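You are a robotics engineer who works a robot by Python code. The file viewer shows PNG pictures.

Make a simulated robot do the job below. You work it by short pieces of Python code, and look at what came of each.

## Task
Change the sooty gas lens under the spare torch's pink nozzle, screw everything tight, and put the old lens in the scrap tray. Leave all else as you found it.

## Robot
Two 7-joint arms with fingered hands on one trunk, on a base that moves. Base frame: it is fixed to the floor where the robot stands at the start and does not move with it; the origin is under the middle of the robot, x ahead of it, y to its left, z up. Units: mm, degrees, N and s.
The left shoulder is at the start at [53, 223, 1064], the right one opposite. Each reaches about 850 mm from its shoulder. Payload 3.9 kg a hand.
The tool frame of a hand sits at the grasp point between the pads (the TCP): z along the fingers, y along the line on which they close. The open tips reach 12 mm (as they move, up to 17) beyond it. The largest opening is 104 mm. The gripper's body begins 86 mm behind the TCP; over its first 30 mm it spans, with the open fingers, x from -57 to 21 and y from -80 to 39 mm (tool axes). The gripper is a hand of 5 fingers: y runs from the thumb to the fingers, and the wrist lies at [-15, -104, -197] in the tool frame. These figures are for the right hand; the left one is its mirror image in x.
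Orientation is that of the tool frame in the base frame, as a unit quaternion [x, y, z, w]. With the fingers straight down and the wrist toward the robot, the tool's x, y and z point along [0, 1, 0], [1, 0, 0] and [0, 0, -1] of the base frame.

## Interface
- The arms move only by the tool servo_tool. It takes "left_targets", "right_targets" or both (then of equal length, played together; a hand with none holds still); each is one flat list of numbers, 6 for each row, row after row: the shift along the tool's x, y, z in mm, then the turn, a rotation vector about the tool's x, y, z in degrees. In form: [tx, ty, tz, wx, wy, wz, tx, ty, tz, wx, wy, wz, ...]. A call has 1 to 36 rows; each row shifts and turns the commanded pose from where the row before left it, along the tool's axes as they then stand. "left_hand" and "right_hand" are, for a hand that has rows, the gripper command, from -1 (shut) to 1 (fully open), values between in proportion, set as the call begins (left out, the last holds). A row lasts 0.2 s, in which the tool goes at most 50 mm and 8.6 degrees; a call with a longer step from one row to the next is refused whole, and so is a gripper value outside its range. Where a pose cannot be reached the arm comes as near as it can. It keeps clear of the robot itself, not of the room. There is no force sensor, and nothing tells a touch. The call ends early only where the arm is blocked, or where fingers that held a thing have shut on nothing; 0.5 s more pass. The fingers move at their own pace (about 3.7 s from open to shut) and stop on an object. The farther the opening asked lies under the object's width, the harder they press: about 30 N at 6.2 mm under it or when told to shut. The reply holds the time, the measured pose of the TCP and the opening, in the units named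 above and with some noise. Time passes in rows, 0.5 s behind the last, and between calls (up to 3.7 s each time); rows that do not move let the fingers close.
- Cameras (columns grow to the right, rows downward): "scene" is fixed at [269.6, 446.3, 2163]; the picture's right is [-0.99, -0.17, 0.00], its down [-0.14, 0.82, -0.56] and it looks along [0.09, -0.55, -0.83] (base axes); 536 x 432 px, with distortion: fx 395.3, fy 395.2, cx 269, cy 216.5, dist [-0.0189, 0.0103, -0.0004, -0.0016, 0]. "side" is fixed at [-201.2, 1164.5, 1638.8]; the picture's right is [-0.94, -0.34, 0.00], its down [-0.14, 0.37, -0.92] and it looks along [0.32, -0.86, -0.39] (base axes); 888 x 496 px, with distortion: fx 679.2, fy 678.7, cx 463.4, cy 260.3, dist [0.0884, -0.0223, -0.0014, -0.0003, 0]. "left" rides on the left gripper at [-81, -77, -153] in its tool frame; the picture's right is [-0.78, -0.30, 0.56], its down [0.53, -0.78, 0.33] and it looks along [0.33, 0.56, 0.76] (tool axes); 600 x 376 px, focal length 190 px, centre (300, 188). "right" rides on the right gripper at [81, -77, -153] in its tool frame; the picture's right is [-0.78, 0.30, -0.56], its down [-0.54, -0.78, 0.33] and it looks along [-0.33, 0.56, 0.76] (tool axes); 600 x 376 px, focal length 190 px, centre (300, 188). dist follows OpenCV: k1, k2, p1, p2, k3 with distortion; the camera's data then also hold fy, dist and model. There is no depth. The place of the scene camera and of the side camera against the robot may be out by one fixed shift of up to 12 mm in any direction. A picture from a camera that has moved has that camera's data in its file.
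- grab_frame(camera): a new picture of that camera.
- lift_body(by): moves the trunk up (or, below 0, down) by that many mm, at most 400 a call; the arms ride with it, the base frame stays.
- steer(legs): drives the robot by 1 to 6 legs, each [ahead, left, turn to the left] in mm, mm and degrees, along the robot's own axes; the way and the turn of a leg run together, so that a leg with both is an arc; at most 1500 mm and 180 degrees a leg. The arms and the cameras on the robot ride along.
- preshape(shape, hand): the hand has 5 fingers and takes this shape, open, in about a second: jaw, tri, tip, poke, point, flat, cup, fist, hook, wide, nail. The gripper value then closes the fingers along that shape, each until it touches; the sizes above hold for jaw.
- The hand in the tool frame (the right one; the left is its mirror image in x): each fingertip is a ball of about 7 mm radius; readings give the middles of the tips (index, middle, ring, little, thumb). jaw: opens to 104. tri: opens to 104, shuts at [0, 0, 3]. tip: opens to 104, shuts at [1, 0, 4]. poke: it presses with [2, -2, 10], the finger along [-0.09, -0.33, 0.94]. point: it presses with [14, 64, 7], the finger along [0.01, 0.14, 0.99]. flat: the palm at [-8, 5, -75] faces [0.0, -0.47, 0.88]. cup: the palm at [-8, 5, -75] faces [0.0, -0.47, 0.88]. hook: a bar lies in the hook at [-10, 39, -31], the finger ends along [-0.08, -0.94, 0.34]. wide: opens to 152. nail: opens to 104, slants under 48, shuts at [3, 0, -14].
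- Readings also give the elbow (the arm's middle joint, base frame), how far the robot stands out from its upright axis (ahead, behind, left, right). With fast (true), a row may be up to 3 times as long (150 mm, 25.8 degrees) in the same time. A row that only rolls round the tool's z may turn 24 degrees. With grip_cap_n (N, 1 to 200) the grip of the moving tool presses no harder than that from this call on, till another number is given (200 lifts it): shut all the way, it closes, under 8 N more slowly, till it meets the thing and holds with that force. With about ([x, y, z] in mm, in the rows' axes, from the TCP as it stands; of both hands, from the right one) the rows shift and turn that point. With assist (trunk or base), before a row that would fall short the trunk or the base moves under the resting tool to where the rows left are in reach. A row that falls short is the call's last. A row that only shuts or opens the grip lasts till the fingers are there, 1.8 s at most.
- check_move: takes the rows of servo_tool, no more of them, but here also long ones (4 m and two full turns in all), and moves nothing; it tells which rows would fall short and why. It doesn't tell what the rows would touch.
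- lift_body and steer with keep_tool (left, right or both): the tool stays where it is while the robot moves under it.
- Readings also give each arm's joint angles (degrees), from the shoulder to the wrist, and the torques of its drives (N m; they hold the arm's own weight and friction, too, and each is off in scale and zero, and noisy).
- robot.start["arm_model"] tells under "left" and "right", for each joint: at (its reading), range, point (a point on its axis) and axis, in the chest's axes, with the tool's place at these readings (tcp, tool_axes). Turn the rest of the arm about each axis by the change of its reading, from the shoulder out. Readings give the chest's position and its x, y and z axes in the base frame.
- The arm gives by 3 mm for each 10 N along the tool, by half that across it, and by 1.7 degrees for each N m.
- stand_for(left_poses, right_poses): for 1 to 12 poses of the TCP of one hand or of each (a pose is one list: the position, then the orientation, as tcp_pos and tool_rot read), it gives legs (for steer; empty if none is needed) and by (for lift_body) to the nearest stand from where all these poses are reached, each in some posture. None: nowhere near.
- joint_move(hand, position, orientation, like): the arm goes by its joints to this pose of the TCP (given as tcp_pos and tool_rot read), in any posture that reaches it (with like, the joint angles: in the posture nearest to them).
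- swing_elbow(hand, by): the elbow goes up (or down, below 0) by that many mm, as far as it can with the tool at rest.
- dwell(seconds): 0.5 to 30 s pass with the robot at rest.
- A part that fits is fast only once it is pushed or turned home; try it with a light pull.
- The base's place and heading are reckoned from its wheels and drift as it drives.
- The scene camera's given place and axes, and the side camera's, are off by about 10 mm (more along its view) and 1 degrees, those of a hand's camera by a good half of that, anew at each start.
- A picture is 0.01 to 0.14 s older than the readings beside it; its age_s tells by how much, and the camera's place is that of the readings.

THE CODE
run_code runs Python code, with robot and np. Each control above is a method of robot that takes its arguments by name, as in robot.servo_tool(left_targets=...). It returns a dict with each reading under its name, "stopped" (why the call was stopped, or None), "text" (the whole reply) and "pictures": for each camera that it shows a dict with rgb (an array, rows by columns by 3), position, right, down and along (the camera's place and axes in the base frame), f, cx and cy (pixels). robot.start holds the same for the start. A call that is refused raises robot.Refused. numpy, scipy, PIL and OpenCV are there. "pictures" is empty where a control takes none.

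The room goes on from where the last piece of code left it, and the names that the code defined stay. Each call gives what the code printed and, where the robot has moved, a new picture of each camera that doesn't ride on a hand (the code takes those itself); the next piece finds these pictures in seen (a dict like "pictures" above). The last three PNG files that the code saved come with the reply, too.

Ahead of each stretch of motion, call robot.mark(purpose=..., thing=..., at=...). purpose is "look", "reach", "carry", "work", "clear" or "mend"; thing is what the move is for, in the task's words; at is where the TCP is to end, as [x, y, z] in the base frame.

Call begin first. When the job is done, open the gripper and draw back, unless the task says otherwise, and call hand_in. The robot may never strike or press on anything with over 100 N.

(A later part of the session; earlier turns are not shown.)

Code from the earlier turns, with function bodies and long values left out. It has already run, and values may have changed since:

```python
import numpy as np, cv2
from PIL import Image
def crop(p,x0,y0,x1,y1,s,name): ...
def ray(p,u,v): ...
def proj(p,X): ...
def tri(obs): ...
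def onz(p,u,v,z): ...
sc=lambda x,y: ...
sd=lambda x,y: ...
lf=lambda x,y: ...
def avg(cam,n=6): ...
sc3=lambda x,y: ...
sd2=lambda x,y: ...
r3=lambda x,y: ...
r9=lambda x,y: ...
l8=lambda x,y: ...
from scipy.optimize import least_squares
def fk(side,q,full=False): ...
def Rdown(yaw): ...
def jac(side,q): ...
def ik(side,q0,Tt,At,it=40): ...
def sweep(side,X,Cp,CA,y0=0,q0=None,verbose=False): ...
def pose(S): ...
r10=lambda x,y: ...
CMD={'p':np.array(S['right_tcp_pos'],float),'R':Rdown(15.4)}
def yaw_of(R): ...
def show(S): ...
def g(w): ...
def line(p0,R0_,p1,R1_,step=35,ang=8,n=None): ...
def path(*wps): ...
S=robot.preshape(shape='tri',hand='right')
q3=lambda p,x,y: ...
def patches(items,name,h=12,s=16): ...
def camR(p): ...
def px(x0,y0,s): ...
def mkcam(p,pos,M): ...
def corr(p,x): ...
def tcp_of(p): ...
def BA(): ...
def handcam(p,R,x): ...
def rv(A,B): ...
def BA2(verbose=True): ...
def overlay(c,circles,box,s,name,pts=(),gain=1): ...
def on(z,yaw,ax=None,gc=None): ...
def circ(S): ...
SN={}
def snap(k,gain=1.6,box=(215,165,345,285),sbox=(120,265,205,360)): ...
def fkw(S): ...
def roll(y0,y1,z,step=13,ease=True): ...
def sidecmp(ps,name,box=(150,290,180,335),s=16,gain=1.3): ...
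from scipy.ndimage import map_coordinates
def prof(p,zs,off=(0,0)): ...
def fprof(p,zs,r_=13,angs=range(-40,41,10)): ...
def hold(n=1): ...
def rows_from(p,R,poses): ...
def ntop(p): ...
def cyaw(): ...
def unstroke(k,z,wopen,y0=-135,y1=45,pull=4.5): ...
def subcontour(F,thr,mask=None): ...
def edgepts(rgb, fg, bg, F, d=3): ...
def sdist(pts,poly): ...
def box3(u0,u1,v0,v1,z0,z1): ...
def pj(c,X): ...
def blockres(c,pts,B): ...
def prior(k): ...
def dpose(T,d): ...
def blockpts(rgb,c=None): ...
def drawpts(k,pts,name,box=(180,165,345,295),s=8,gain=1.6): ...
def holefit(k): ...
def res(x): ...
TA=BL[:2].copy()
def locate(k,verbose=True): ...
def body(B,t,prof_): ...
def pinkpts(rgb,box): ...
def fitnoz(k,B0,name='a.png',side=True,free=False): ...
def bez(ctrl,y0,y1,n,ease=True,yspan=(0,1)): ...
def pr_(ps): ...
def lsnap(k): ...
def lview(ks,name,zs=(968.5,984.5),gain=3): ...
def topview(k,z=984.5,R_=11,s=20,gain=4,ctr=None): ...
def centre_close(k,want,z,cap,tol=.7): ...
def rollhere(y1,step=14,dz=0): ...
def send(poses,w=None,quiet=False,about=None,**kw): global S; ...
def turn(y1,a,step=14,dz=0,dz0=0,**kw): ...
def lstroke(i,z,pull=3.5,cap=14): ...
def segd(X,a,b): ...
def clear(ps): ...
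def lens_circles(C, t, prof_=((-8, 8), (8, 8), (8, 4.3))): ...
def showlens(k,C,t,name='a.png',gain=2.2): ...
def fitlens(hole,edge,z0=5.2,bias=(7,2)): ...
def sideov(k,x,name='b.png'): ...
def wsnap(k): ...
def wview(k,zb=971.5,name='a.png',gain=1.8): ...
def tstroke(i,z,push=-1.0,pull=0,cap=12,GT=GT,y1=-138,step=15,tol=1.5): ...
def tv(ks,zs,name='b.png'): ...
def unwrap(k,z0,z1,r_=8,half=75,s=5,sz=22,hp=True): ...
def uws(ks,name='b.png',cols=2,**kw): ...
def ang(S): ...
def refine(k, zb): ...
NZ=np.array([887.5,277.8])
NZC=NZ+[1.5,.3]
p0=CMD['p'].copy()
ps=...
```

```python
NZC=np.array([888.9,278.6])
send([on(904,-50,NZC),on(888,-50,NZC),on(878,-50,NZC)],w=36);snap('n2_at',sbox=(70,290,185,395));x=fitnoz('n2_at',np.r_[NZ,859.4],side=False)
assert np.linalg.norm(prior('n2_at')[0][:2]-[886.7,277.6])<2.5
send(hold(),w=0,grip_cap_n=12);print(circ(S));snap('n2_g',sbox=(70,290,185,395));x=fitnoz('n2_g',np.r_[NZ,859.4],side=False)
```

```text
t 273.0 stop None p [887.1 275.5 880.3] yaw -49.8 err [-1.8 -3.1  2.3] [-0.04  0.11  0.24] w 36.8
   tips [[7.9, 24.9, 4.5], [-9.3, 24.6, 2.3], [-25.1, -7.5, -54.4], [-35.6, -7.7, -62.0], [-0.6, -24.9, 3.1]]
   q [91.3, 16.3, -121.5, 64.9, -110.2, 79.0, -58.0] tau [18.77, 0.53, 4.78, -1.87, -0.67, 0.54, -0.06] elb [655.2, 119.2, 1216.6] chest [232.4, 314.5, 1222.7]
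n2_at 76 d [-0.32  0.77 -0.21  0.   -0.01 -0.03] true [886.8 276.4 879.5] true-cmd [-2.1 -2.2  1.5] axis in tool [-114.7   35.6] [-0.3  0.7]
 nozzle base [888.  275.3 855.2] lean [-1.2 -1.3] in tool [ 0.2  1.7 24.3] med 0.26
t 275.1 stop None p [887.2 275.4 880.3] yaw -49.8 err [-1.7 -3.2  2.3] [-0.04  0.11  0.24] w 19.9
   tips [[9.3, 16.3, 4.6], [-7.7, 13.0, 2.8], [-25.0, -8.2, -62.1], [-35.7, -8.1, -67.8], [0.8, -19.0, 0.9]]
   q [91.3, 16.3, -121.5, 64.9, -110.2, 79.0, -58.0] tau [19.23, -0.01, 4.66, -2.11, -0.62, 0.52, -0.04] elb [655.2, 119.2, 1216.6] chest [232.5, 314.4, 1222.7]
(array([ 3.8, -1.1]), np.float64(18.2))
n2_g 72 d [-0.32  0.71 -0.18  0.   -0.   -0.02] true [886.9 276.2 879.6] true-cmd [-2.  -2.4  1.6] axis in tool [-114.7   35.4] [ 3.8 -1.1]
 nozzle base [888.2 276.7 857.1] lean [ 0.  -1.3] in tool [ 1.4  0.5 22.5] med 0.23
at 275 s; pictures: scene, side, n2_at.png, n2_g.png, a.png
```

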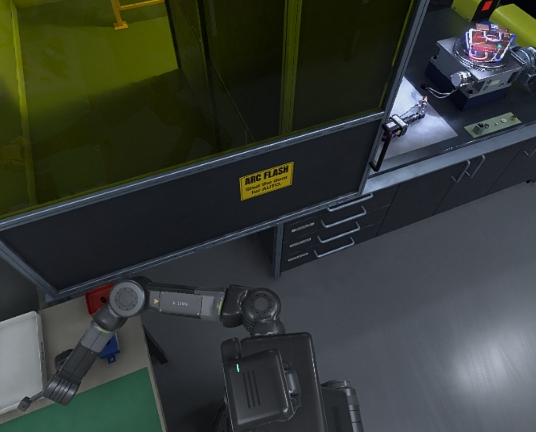

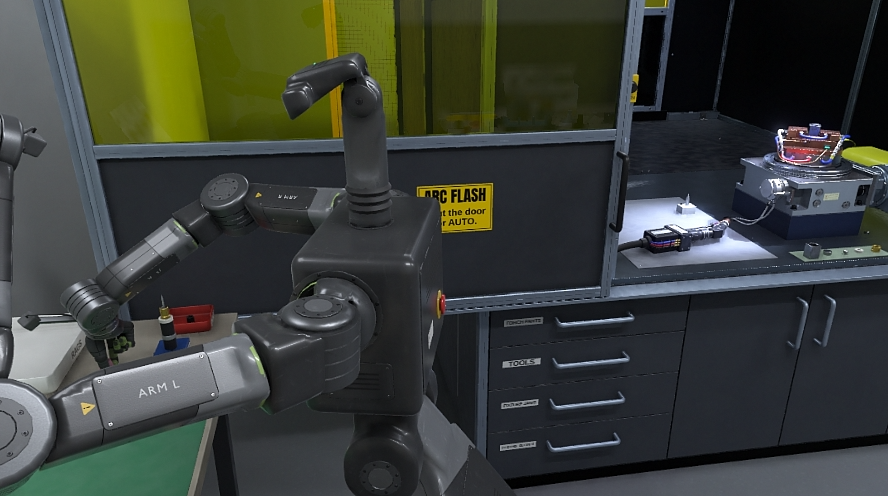

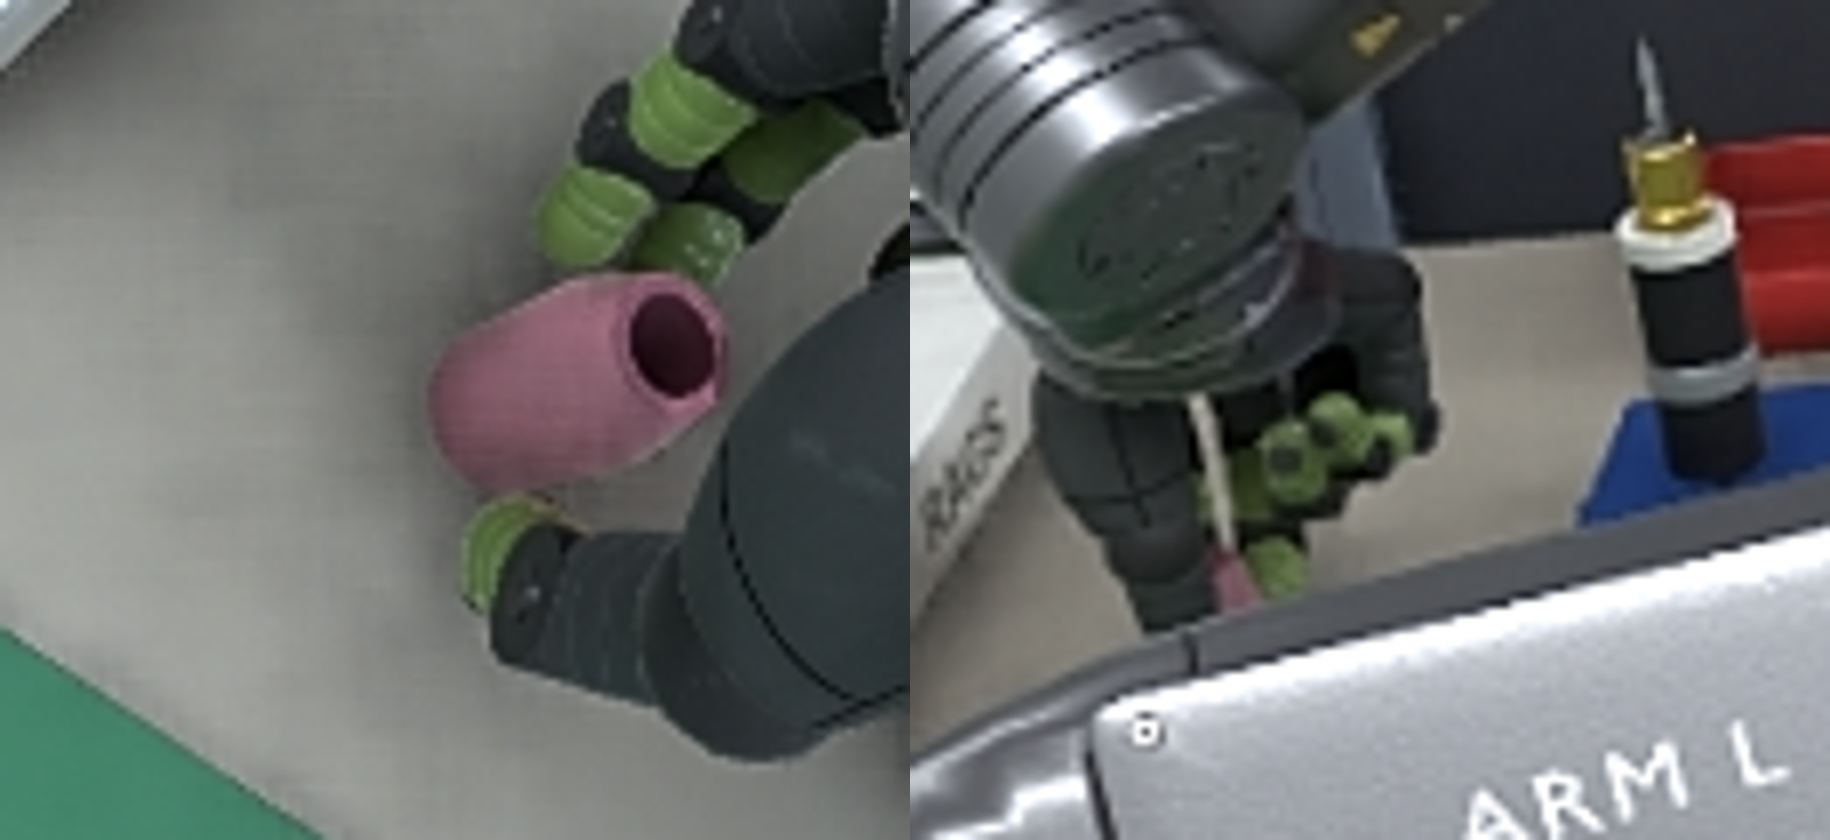

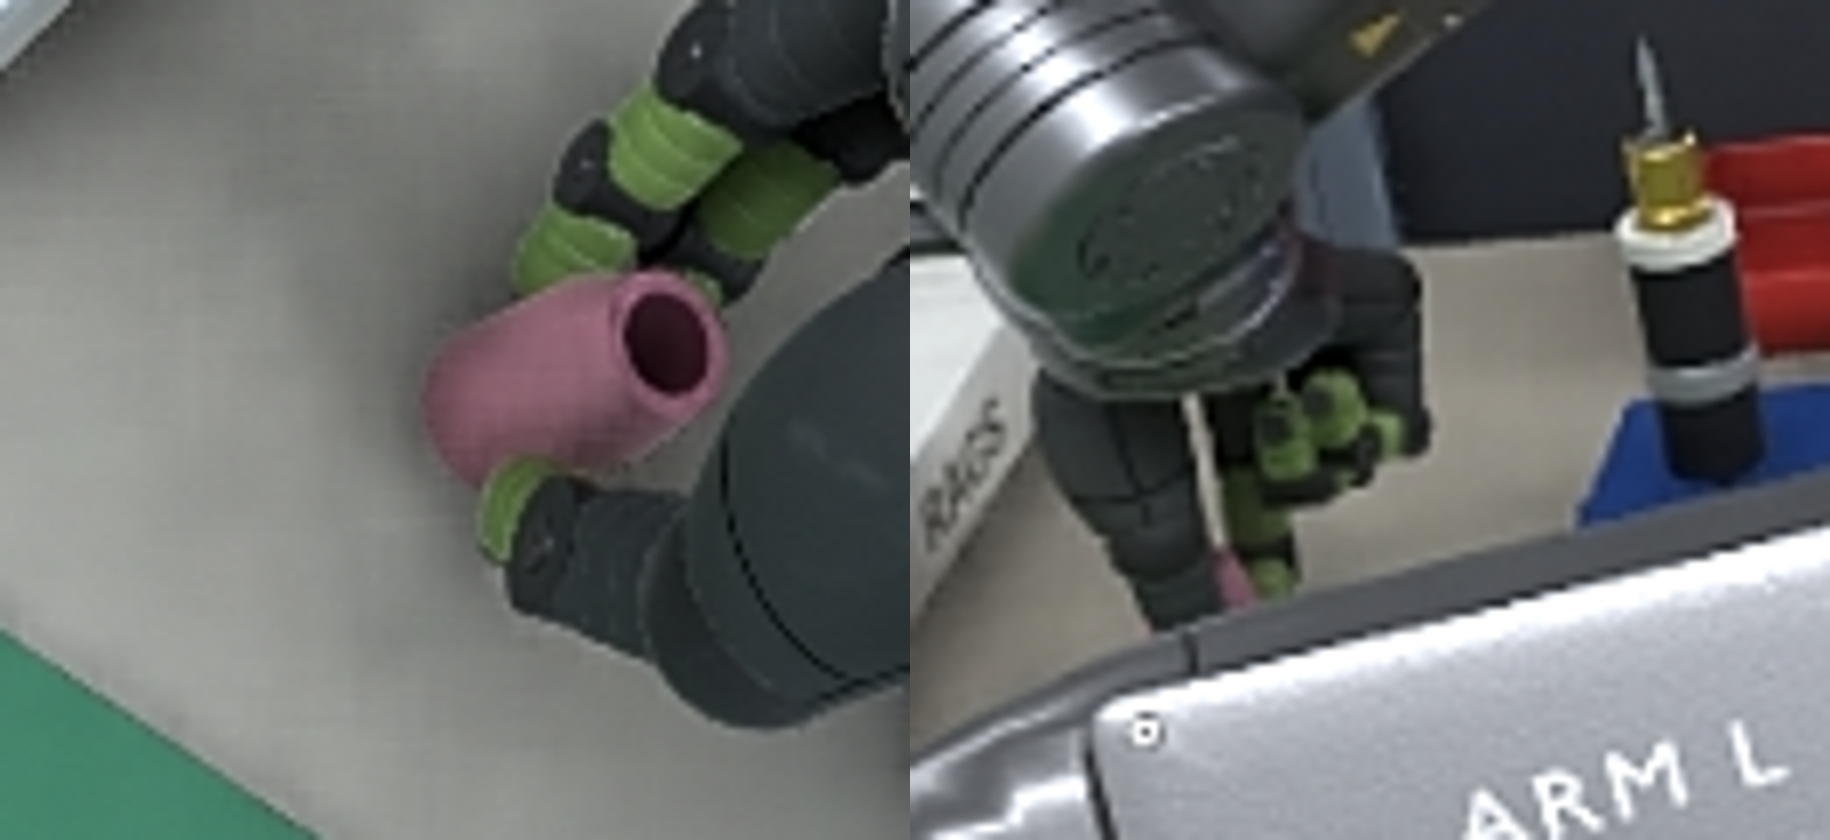

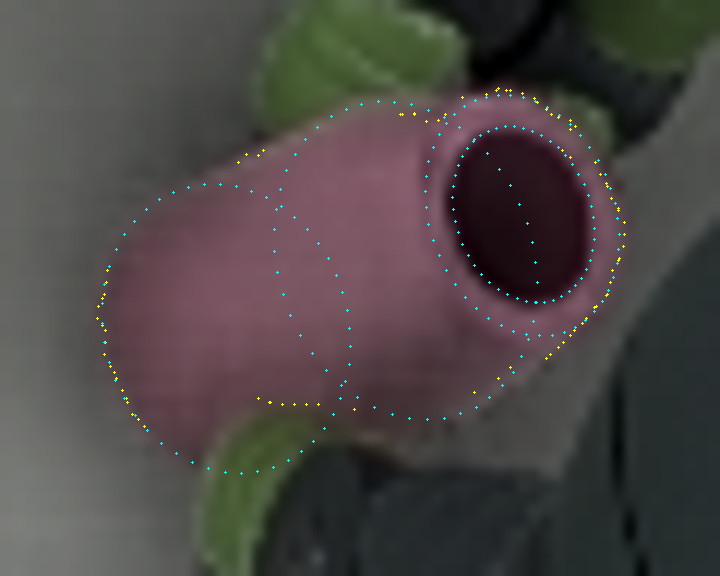

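```python
NB=np.array([2.4,-.4,20.2])
tgt=np.r_[TA,1024]-Rdown(40)@NB+[1.8,.5,-.5]
ps=[on(886,-50,NZC),on(906,-47,NZC)]+bez([[*NZC,906],[*NZC,1070],[tgt[0],tgt[1],1105],tgt],-47,40,12,ease=False)
pr_(ps);clear(ps);print(robot.check_move(right_targets=rows_from(CMD['p'],CMD['R'],ps))['text'])
robot.mark(purpose='carry',thing='pink nozzle',at=[float(tgt[0]),float(tgt[1]),987])
send(ps,grip_cap_n=14);print(circ(S));snap('n2_hov',sbox=(125,255,200,340));x=fitnoz('n2_hov',np.r_[TA,1024])
```

```text
[([889, 279, 886], -50), ([889, 279, 906], -47), ([888, 277, 944], -40), ([884, 271, 977], -32), ([879, 262, 1005], -25), ([873, 251, 1028], -18), ([865, 239, 1046], -11), ([857, 226, 1059], -4), ([850, 213, 1068], 4), ([842, 201, 1072], 11), ([836, 190, 1071], 18), ([831, 182, 1066], 26), ([827, 176, 1057], 33), ([826, 174, 1044], 40)]
clear(torch,door) [(44, 257), (49, 257), (57, 256), (63, 251), (65, 243), (71, 235), (59, 228), (51, 220), (45, 213), (40, 207), (37, 203), (32, 201), (25, 200), (15, 186)]
every row is in reach
right fingertips at the last pose, as now bent (base frame): [[831.0, 190.0, 1041.0], [840.0, 175.0, 1042.0], [835.0, 149.0, 1107.0], [842.0, 141.0, 1113.0], [810.0, 161.0, 1043.0]]
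t 279.2 stop None p [ 823.7  173.7 1047. ] yaw 39.9 err [-2.3 -0.3  3.3] [-0.16  0.2  -0.05] w 17.0
   tips [[8.2, 15.7, 3.8], [-9.0, 13.4, 2.9], [-25.6, -3.6, -65.6], [-36.2, -6.2, -70.7], [-0.3, -18.4, 3.8]]
   q [114.5, 63.5, -116.6, 102.4, -90.0, 47.0, -164.6] tau [12.85, -4.33, 7.13, -1.42, -0.19, -0.62, -0.02] elb [551.3, -129.2, 1281.4] chest [231.1, 312.2, 1222.7]
(array([ 1.6, -0.8]), np.float64(17.7))
n2_hov 146 d [-0.62  0.37 -0.21  0.01  0.01  0.02] true [ 823.   174.7 1046.4] true-cmd [-3.   0.7  2.7] axis in tool [ 0.7 -0.3] [ 1.6 -0.8]
 nozzle base [ 821.9  174.2 1025.8] lean [-0.9  3.8] in tool [ 0.3 -1.1 20.6] med 0.25
at 279 s; pictures: scene, side, n2_hov.png, a.png
```

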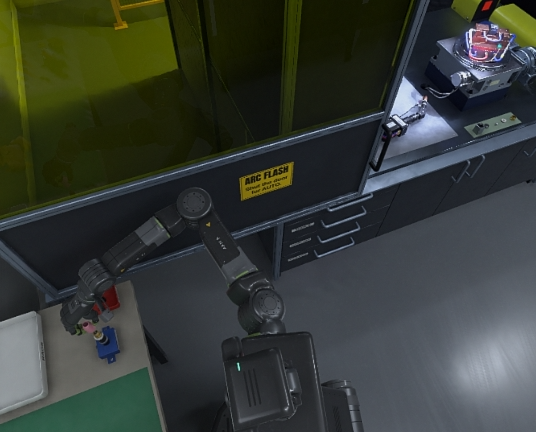

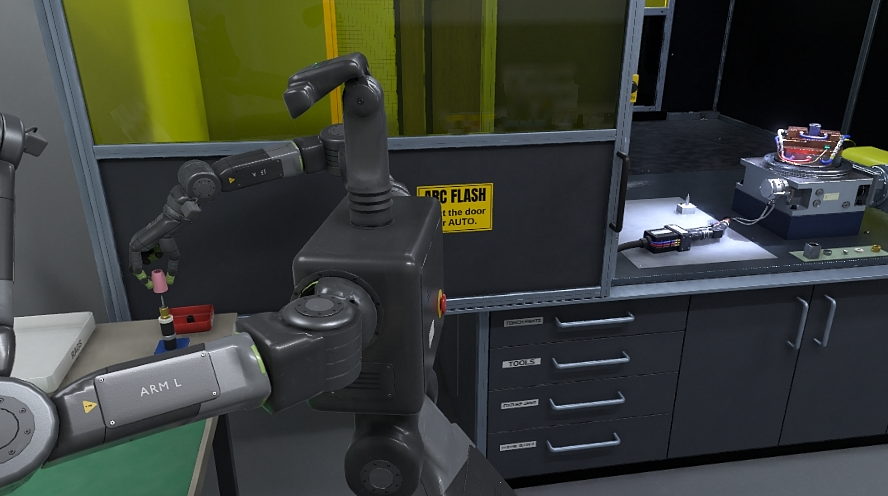

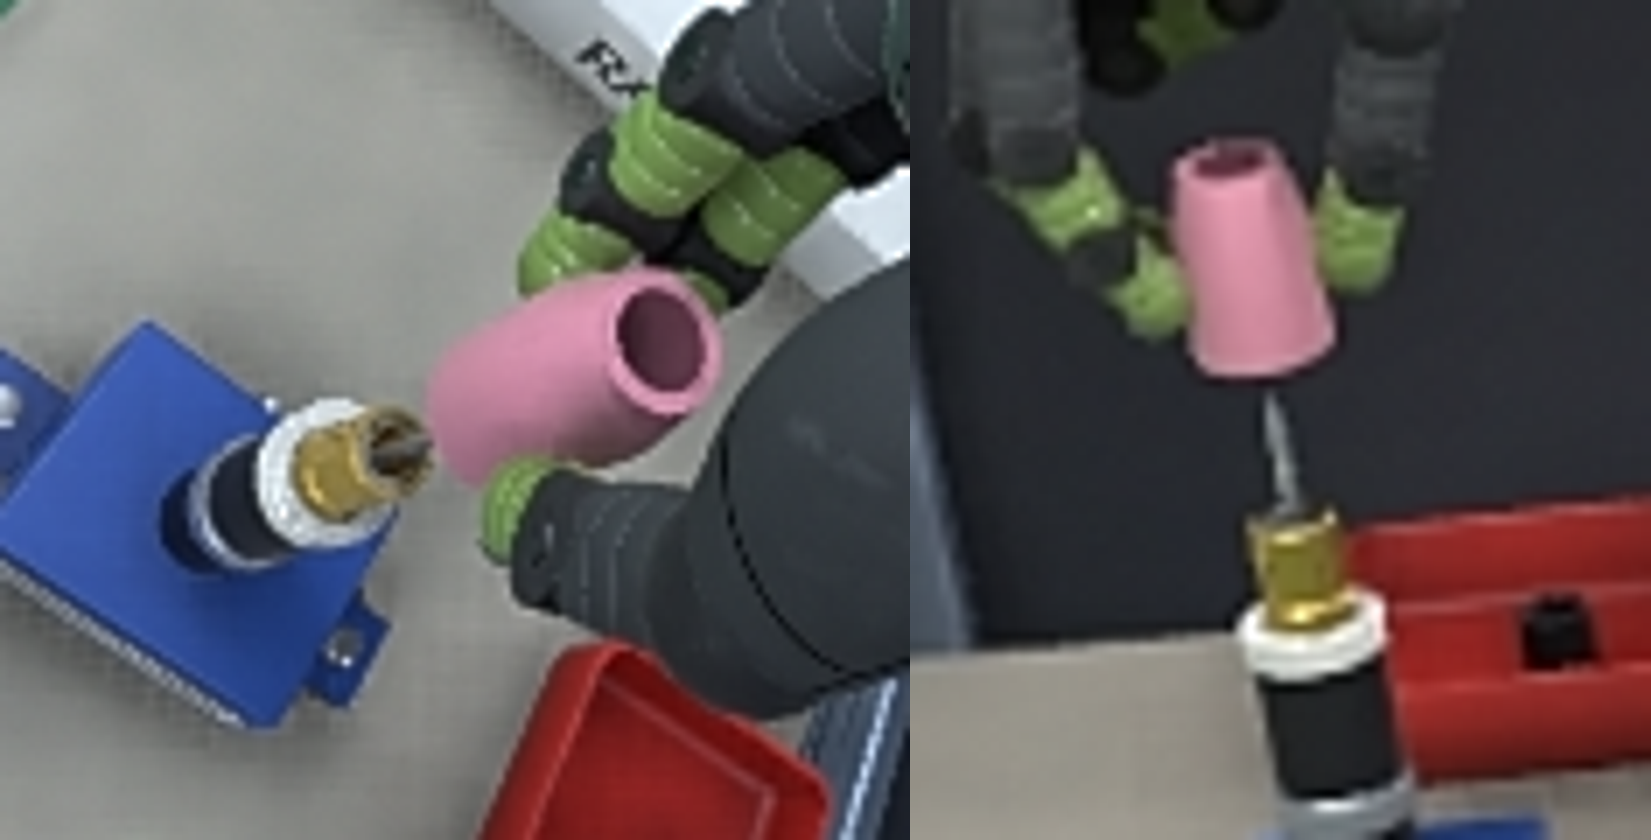

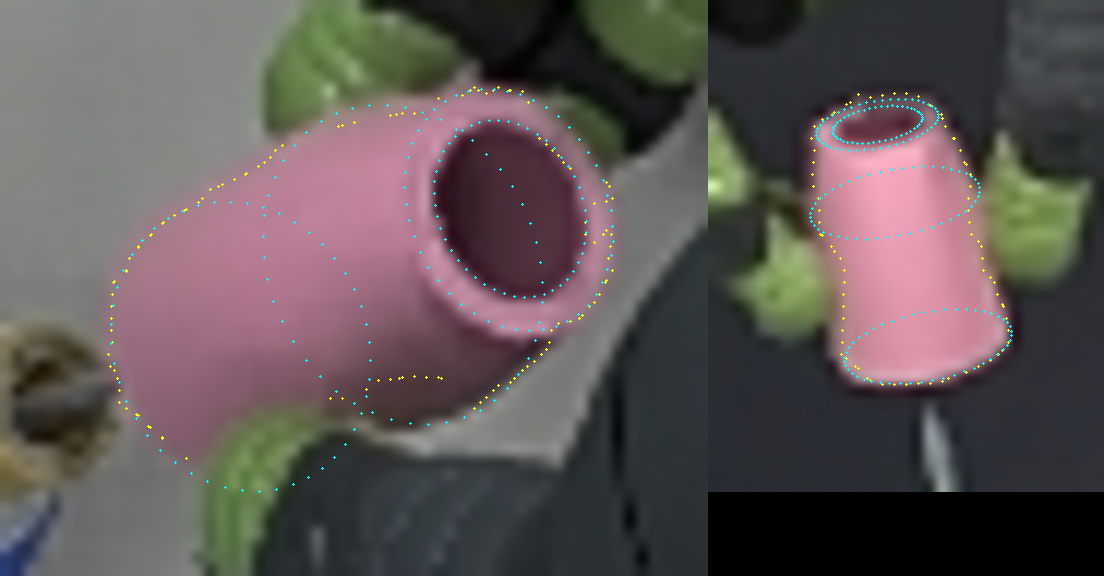

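```python
snap('n_h2')
x=fitnoz('n_h2',np.array([821.9,174.2,1025.8]))
print(circ(S),ang(S))
```

```text
n_h2 146 d [-0.61  0.35 -0.21  0.01  0.01  0.02] true [ 823.   174.7 1046.4] true-cmd [-3.   0.7  2.7] axis in tool [ 0.7 -0.2] [ 1.6 -0.8]
 nozzle base [ 822.2  174.2 1025.6] lean [-1.3  3.8] in tool [ 0.1 -0.8 20.8] med 0.32
(array([ 1.6, -0.8]), np.float64(17.7)) [ 68. 127. -96.]
at 279 s; pictures: n_h2.png, a.png
```

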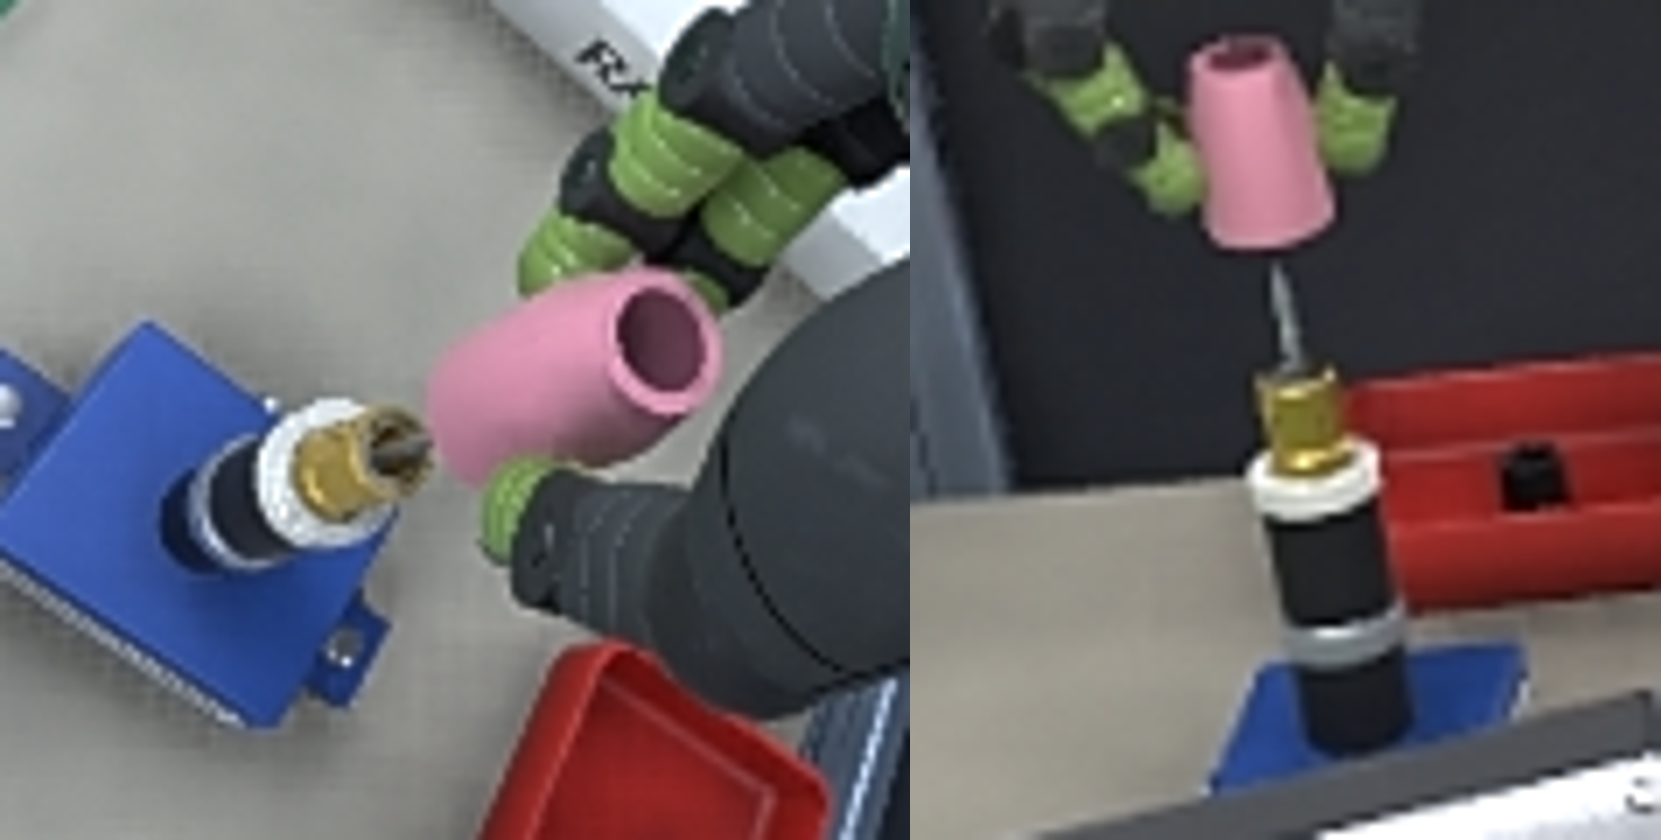

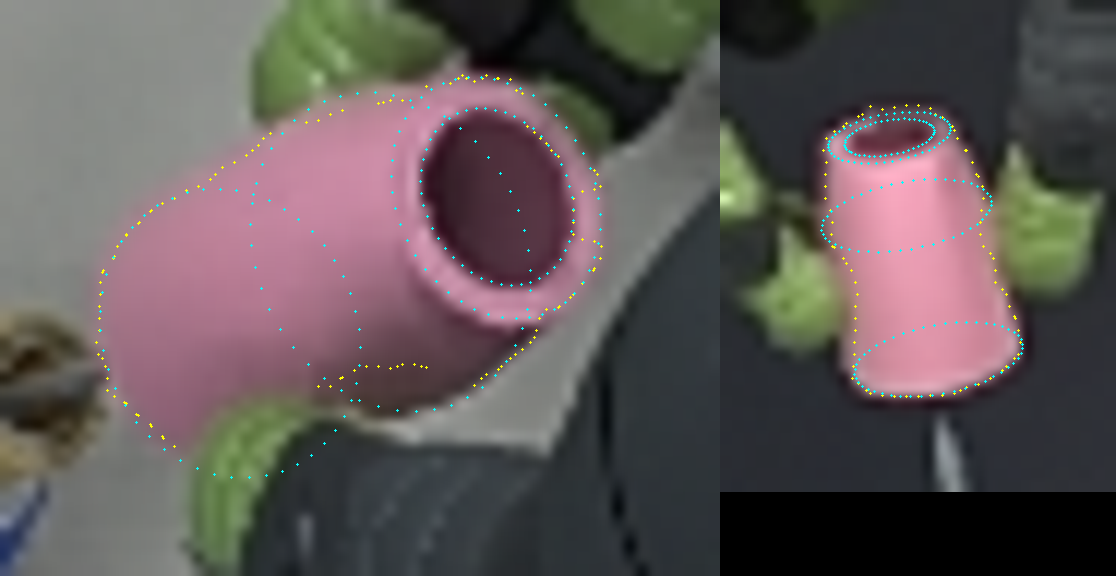

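```python
robot.mark(purpose='carry',thing='pink nozzle',at=[823,175,988])
p0=CMD['p'].copy();p1=np.array([825.4,174.7,1007.0])
send(bez([p0,p1],40,40,6))
snap('n_l1',box=(225,170,335,275))
x=fitnoz('n_l1',np.array([822.2,174.4,988]))
```

```text
t 280.8 stop None p [ 824.5  174.  1006.4] yaw 39.9 err [-0.9 -0.7 -0.6] [-0.16  0.2  -0.05] w 17.0
   tips [[8.2, 15.7, 3.8], [-9.0, 13.4, 2.9], [-25.6, -3.6, -65.6], [-36.2, -6.2, -70.7], [-0.3, -18.4, 3.8]]
   q [109.9, 63.2, -117.7, 102.2, -93.9, 42.3, -163.1] tau [12.96, -3.49, 6.85, -1.23, -0.2, -0.59, -0.01] elb [552.9, -127.3, 1270.4] chest [231.3, 312.3, 1222.7]
n_l1 174 d [ 0.02 -0.23  0.57 -0.01 -0.    0.01] true [ 824.3  174.3 1007.2] true-cmd [-1.1 -0.4  0.2] axis in tool [ 1.9 -1. ] [ 1.6 -0.8]
 nozzle base [822.9 173.8 987.4] lean [-1.8  3.9] in tool [ 0.5 -1.3 19.8] med 0.38
at 281 s; pictures: scene, side, n_l1.png, a.png
```

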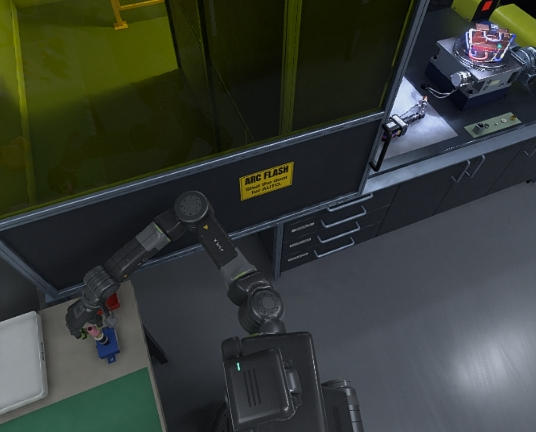

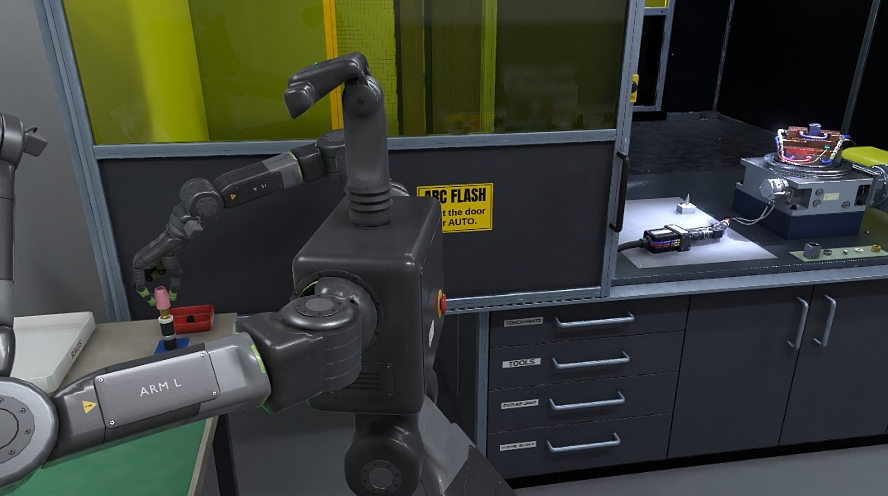

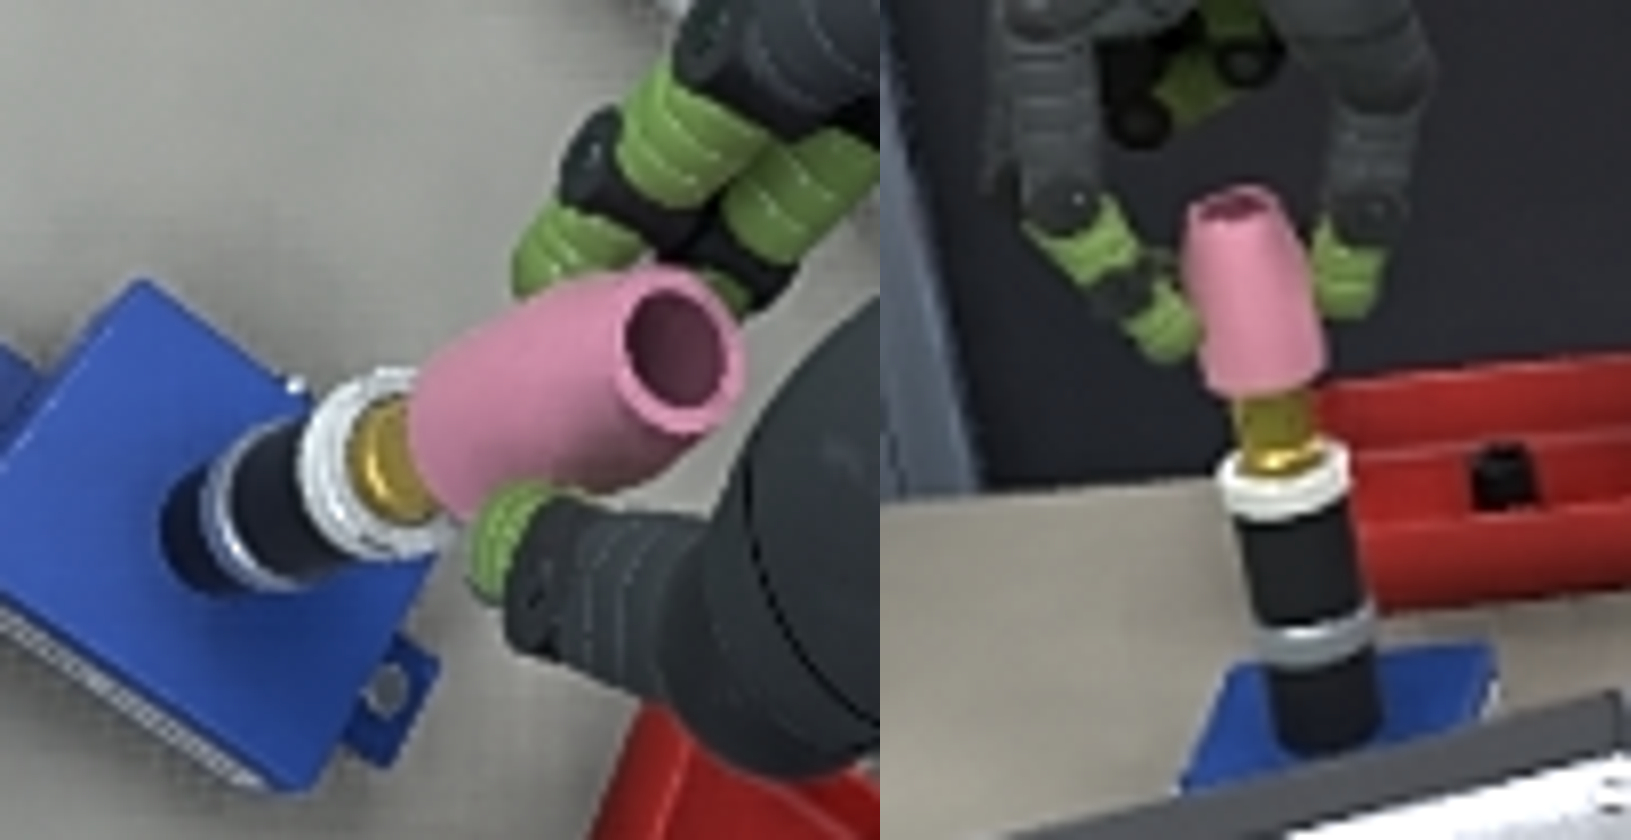

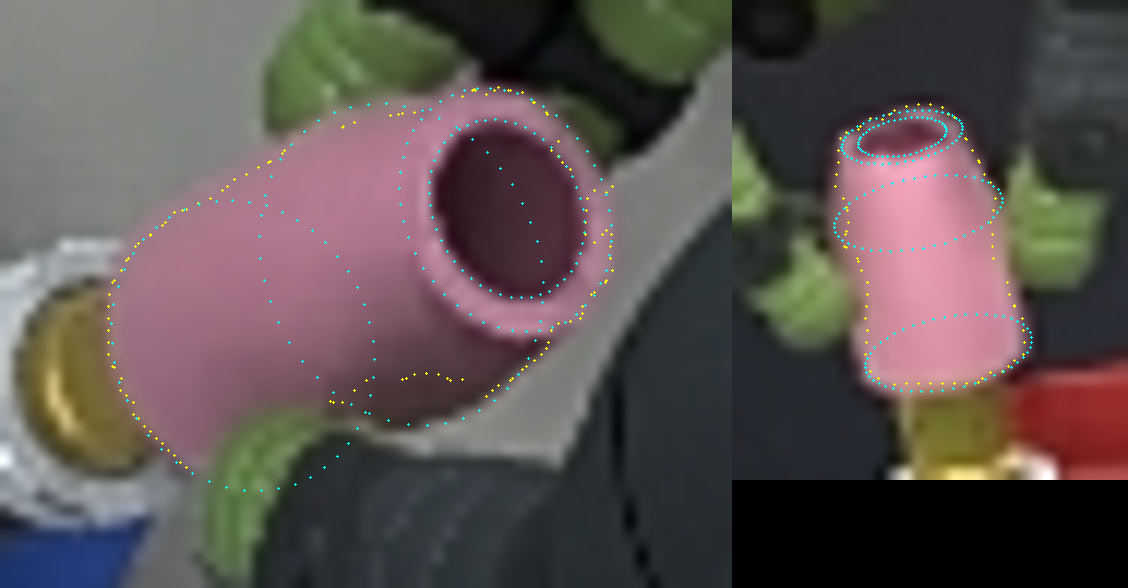

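```python
p0=CMD['p'].copy();xy=p0[:2]+[-0.9,0.8]
ps=[(np.r_[xy,z],Rdown(40)) for z in (1005.8,1003.5,1000,996,992,989,987.0)]
send(ps)
snap('n_l2',box=(225,170,335,275))
x=fitnoz('n_l2',np.array([822.2,174.4,968]))
print(circ(S),ang(S),ntop(SN['n_l2']['s']))
```

```text
t 282.6 stop None p [824.  173.1 988.9] yaw 39.9 err [-0.5 -2.4  1.9] [-0.06  0.15 -0.05] w 17.0
   tips [[8.2, 15.7, 3.8], [-9.5, 12.6, 3.7], [-25.6, -3.6, -65.6], [-36.2, -6.2, -70.7], [-1.7, -17.8, 2.6]]
   q [107.5, 63.0, -118.3, 102.2, -96.4, 39.9, -161.7] tau [12.54, -2.96, 6.86, 0.91, 0.25, -0.45, 0.01] elb [557.2, -123.5, 1262.1] chest [231.6, 311.9, 1222.7]
n_l2 179 d [-0.24 -0.12 -0.18 -0.01  0.01 -0.01] true [823.4 174.3 988. ] true-cmd [-1.1 -1.2  1. ] axis in tool [ 1.3 -0.3] [ 1.9 -0.7]
 nozzle base [822.8 174.1 967.5] lean [-2.1  2. ] in tool [ 0.2 -0.5 20.5] med 0.45
(array([ 1.9, -0.7]), np.float64(17.5)) [  69.  131. -102.] 1009.3
at 283 s; pictures: scene, side, n_l2.png, a.png
```

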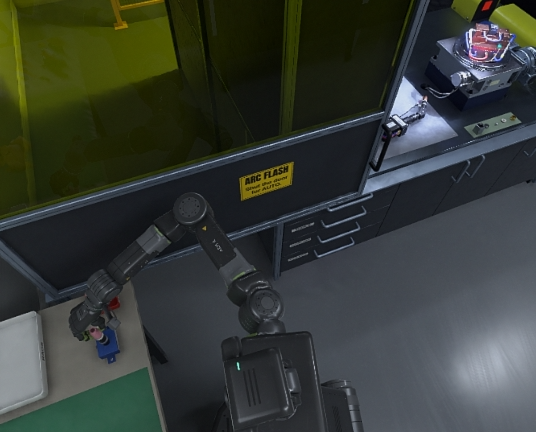

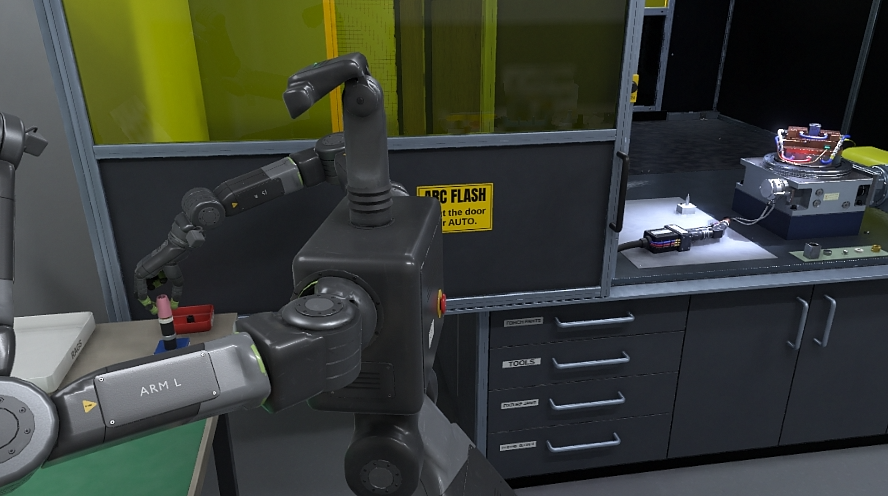

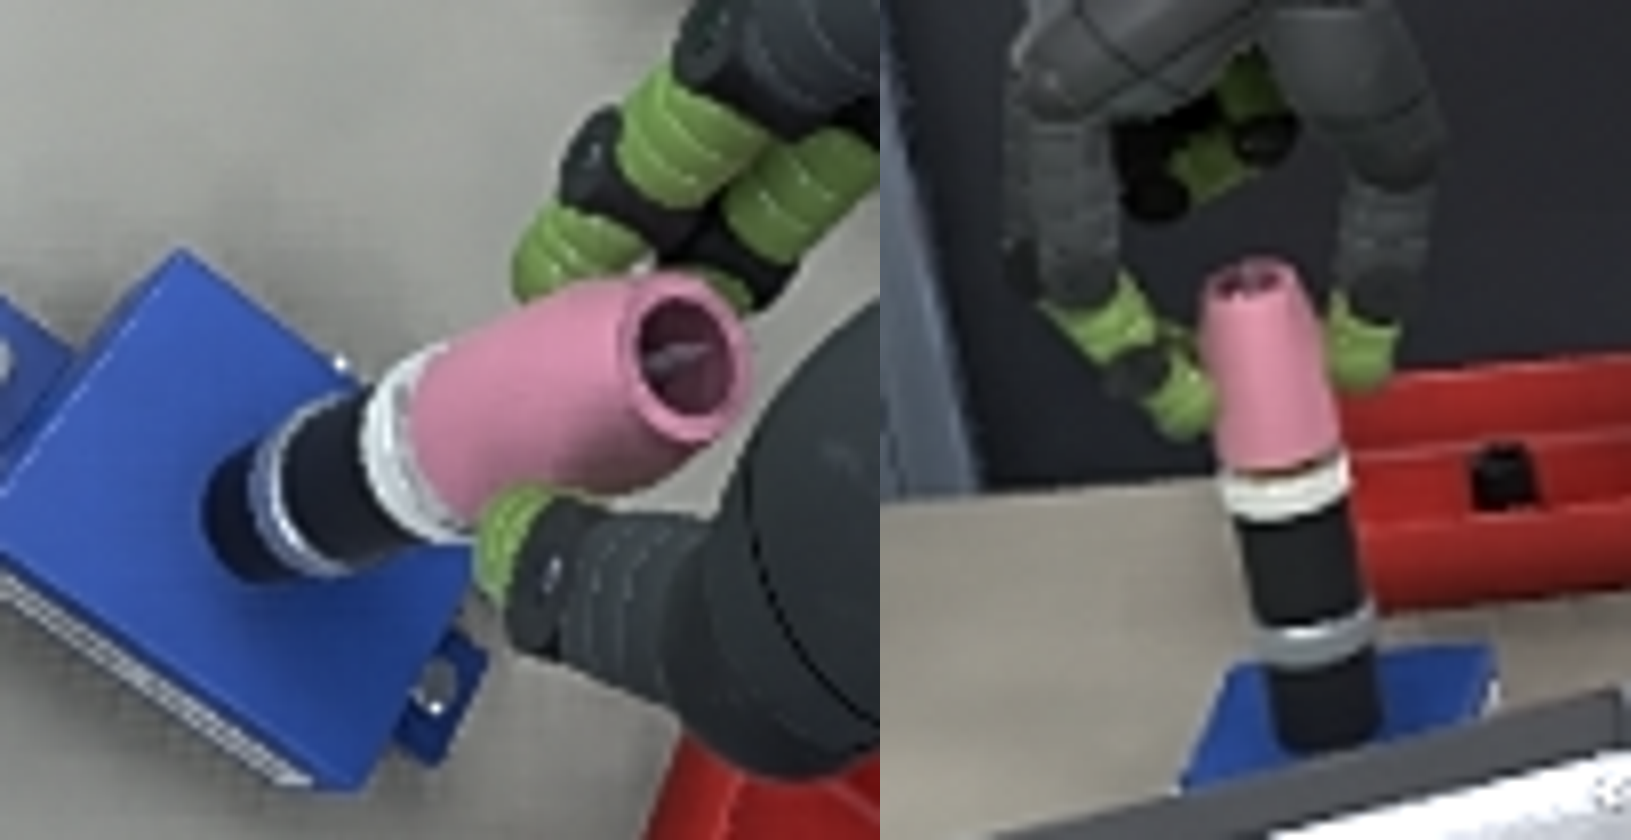

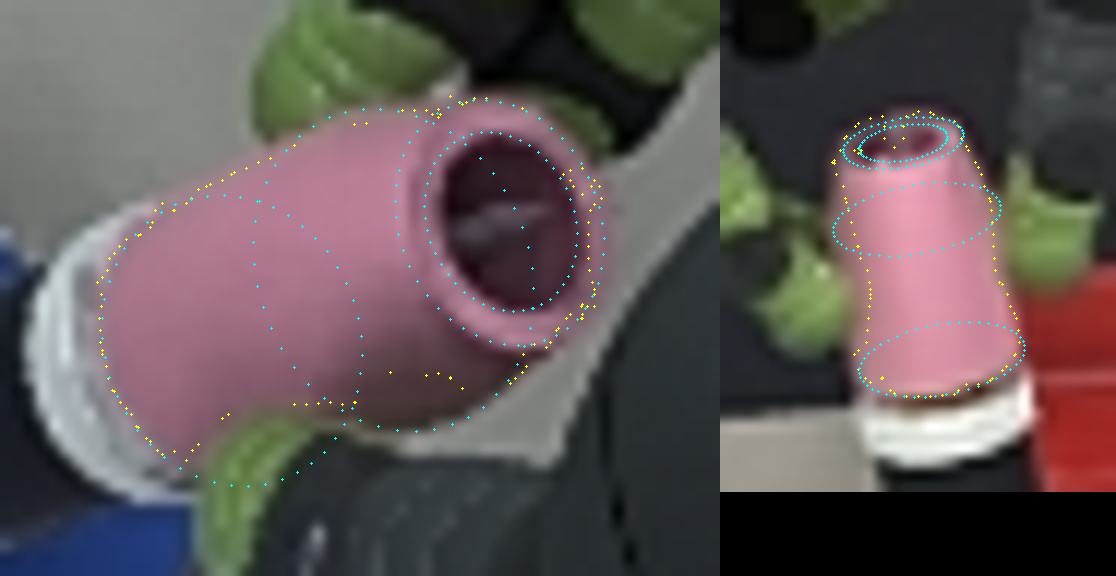

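```python
robot.mark(purpose='work',thing='pink nozzle',at=[823,175,983])
turn(-138,[1.3,-0.3],14,dz0=np.array([0.4,-0.4,-1.3]))
def nsnap(k,fit=False):
    snap(k,box=(225,170,335,275));locate(k);print('   circ',circ(S),ang(S),'ntop',ntop(SN[k]['s']))
nsnap('n_s1')
```

```text
t 286.1 stop None p [821.1 177.6 986.7] yaw -137.4 err [-1.6  0.9  1. ] [-0.13  0.56  0.61] w 17.3
   tips [[8.2, 15.7, 3.8], [-8.9, 12.4, 4.0], [-25.6, -3.6, -65.6], [-36.2, -6.2, -70.7], [0.9, -17.1, 2.6]]
   q [98.5, 23.4, -117.3, 53.4, -70.1, 112.7, -1.7] tau [18.34, -0.15, 4.05, -3.53, -0.58, 0.58, 0.01] elb [653.0, 80.8, 1254.7] chest [230.7, 314.5, 1220.5]
n_s1 221 d [ 0.21 -0.27 -0.17 -0.    0.    0.03] true [820.3 176.9 986.7] true-cmd [-2.5  0.2  1. ] axis in tool [ 2.7 -0.3] [ 2.4 -0.2]
   circ (array([ 2.4, -0.2]), np.float64(16.9)) [ 70. 132. -95.] ntop 1021.9
at 286 s; pictures: scene, side, n_s1.png
```

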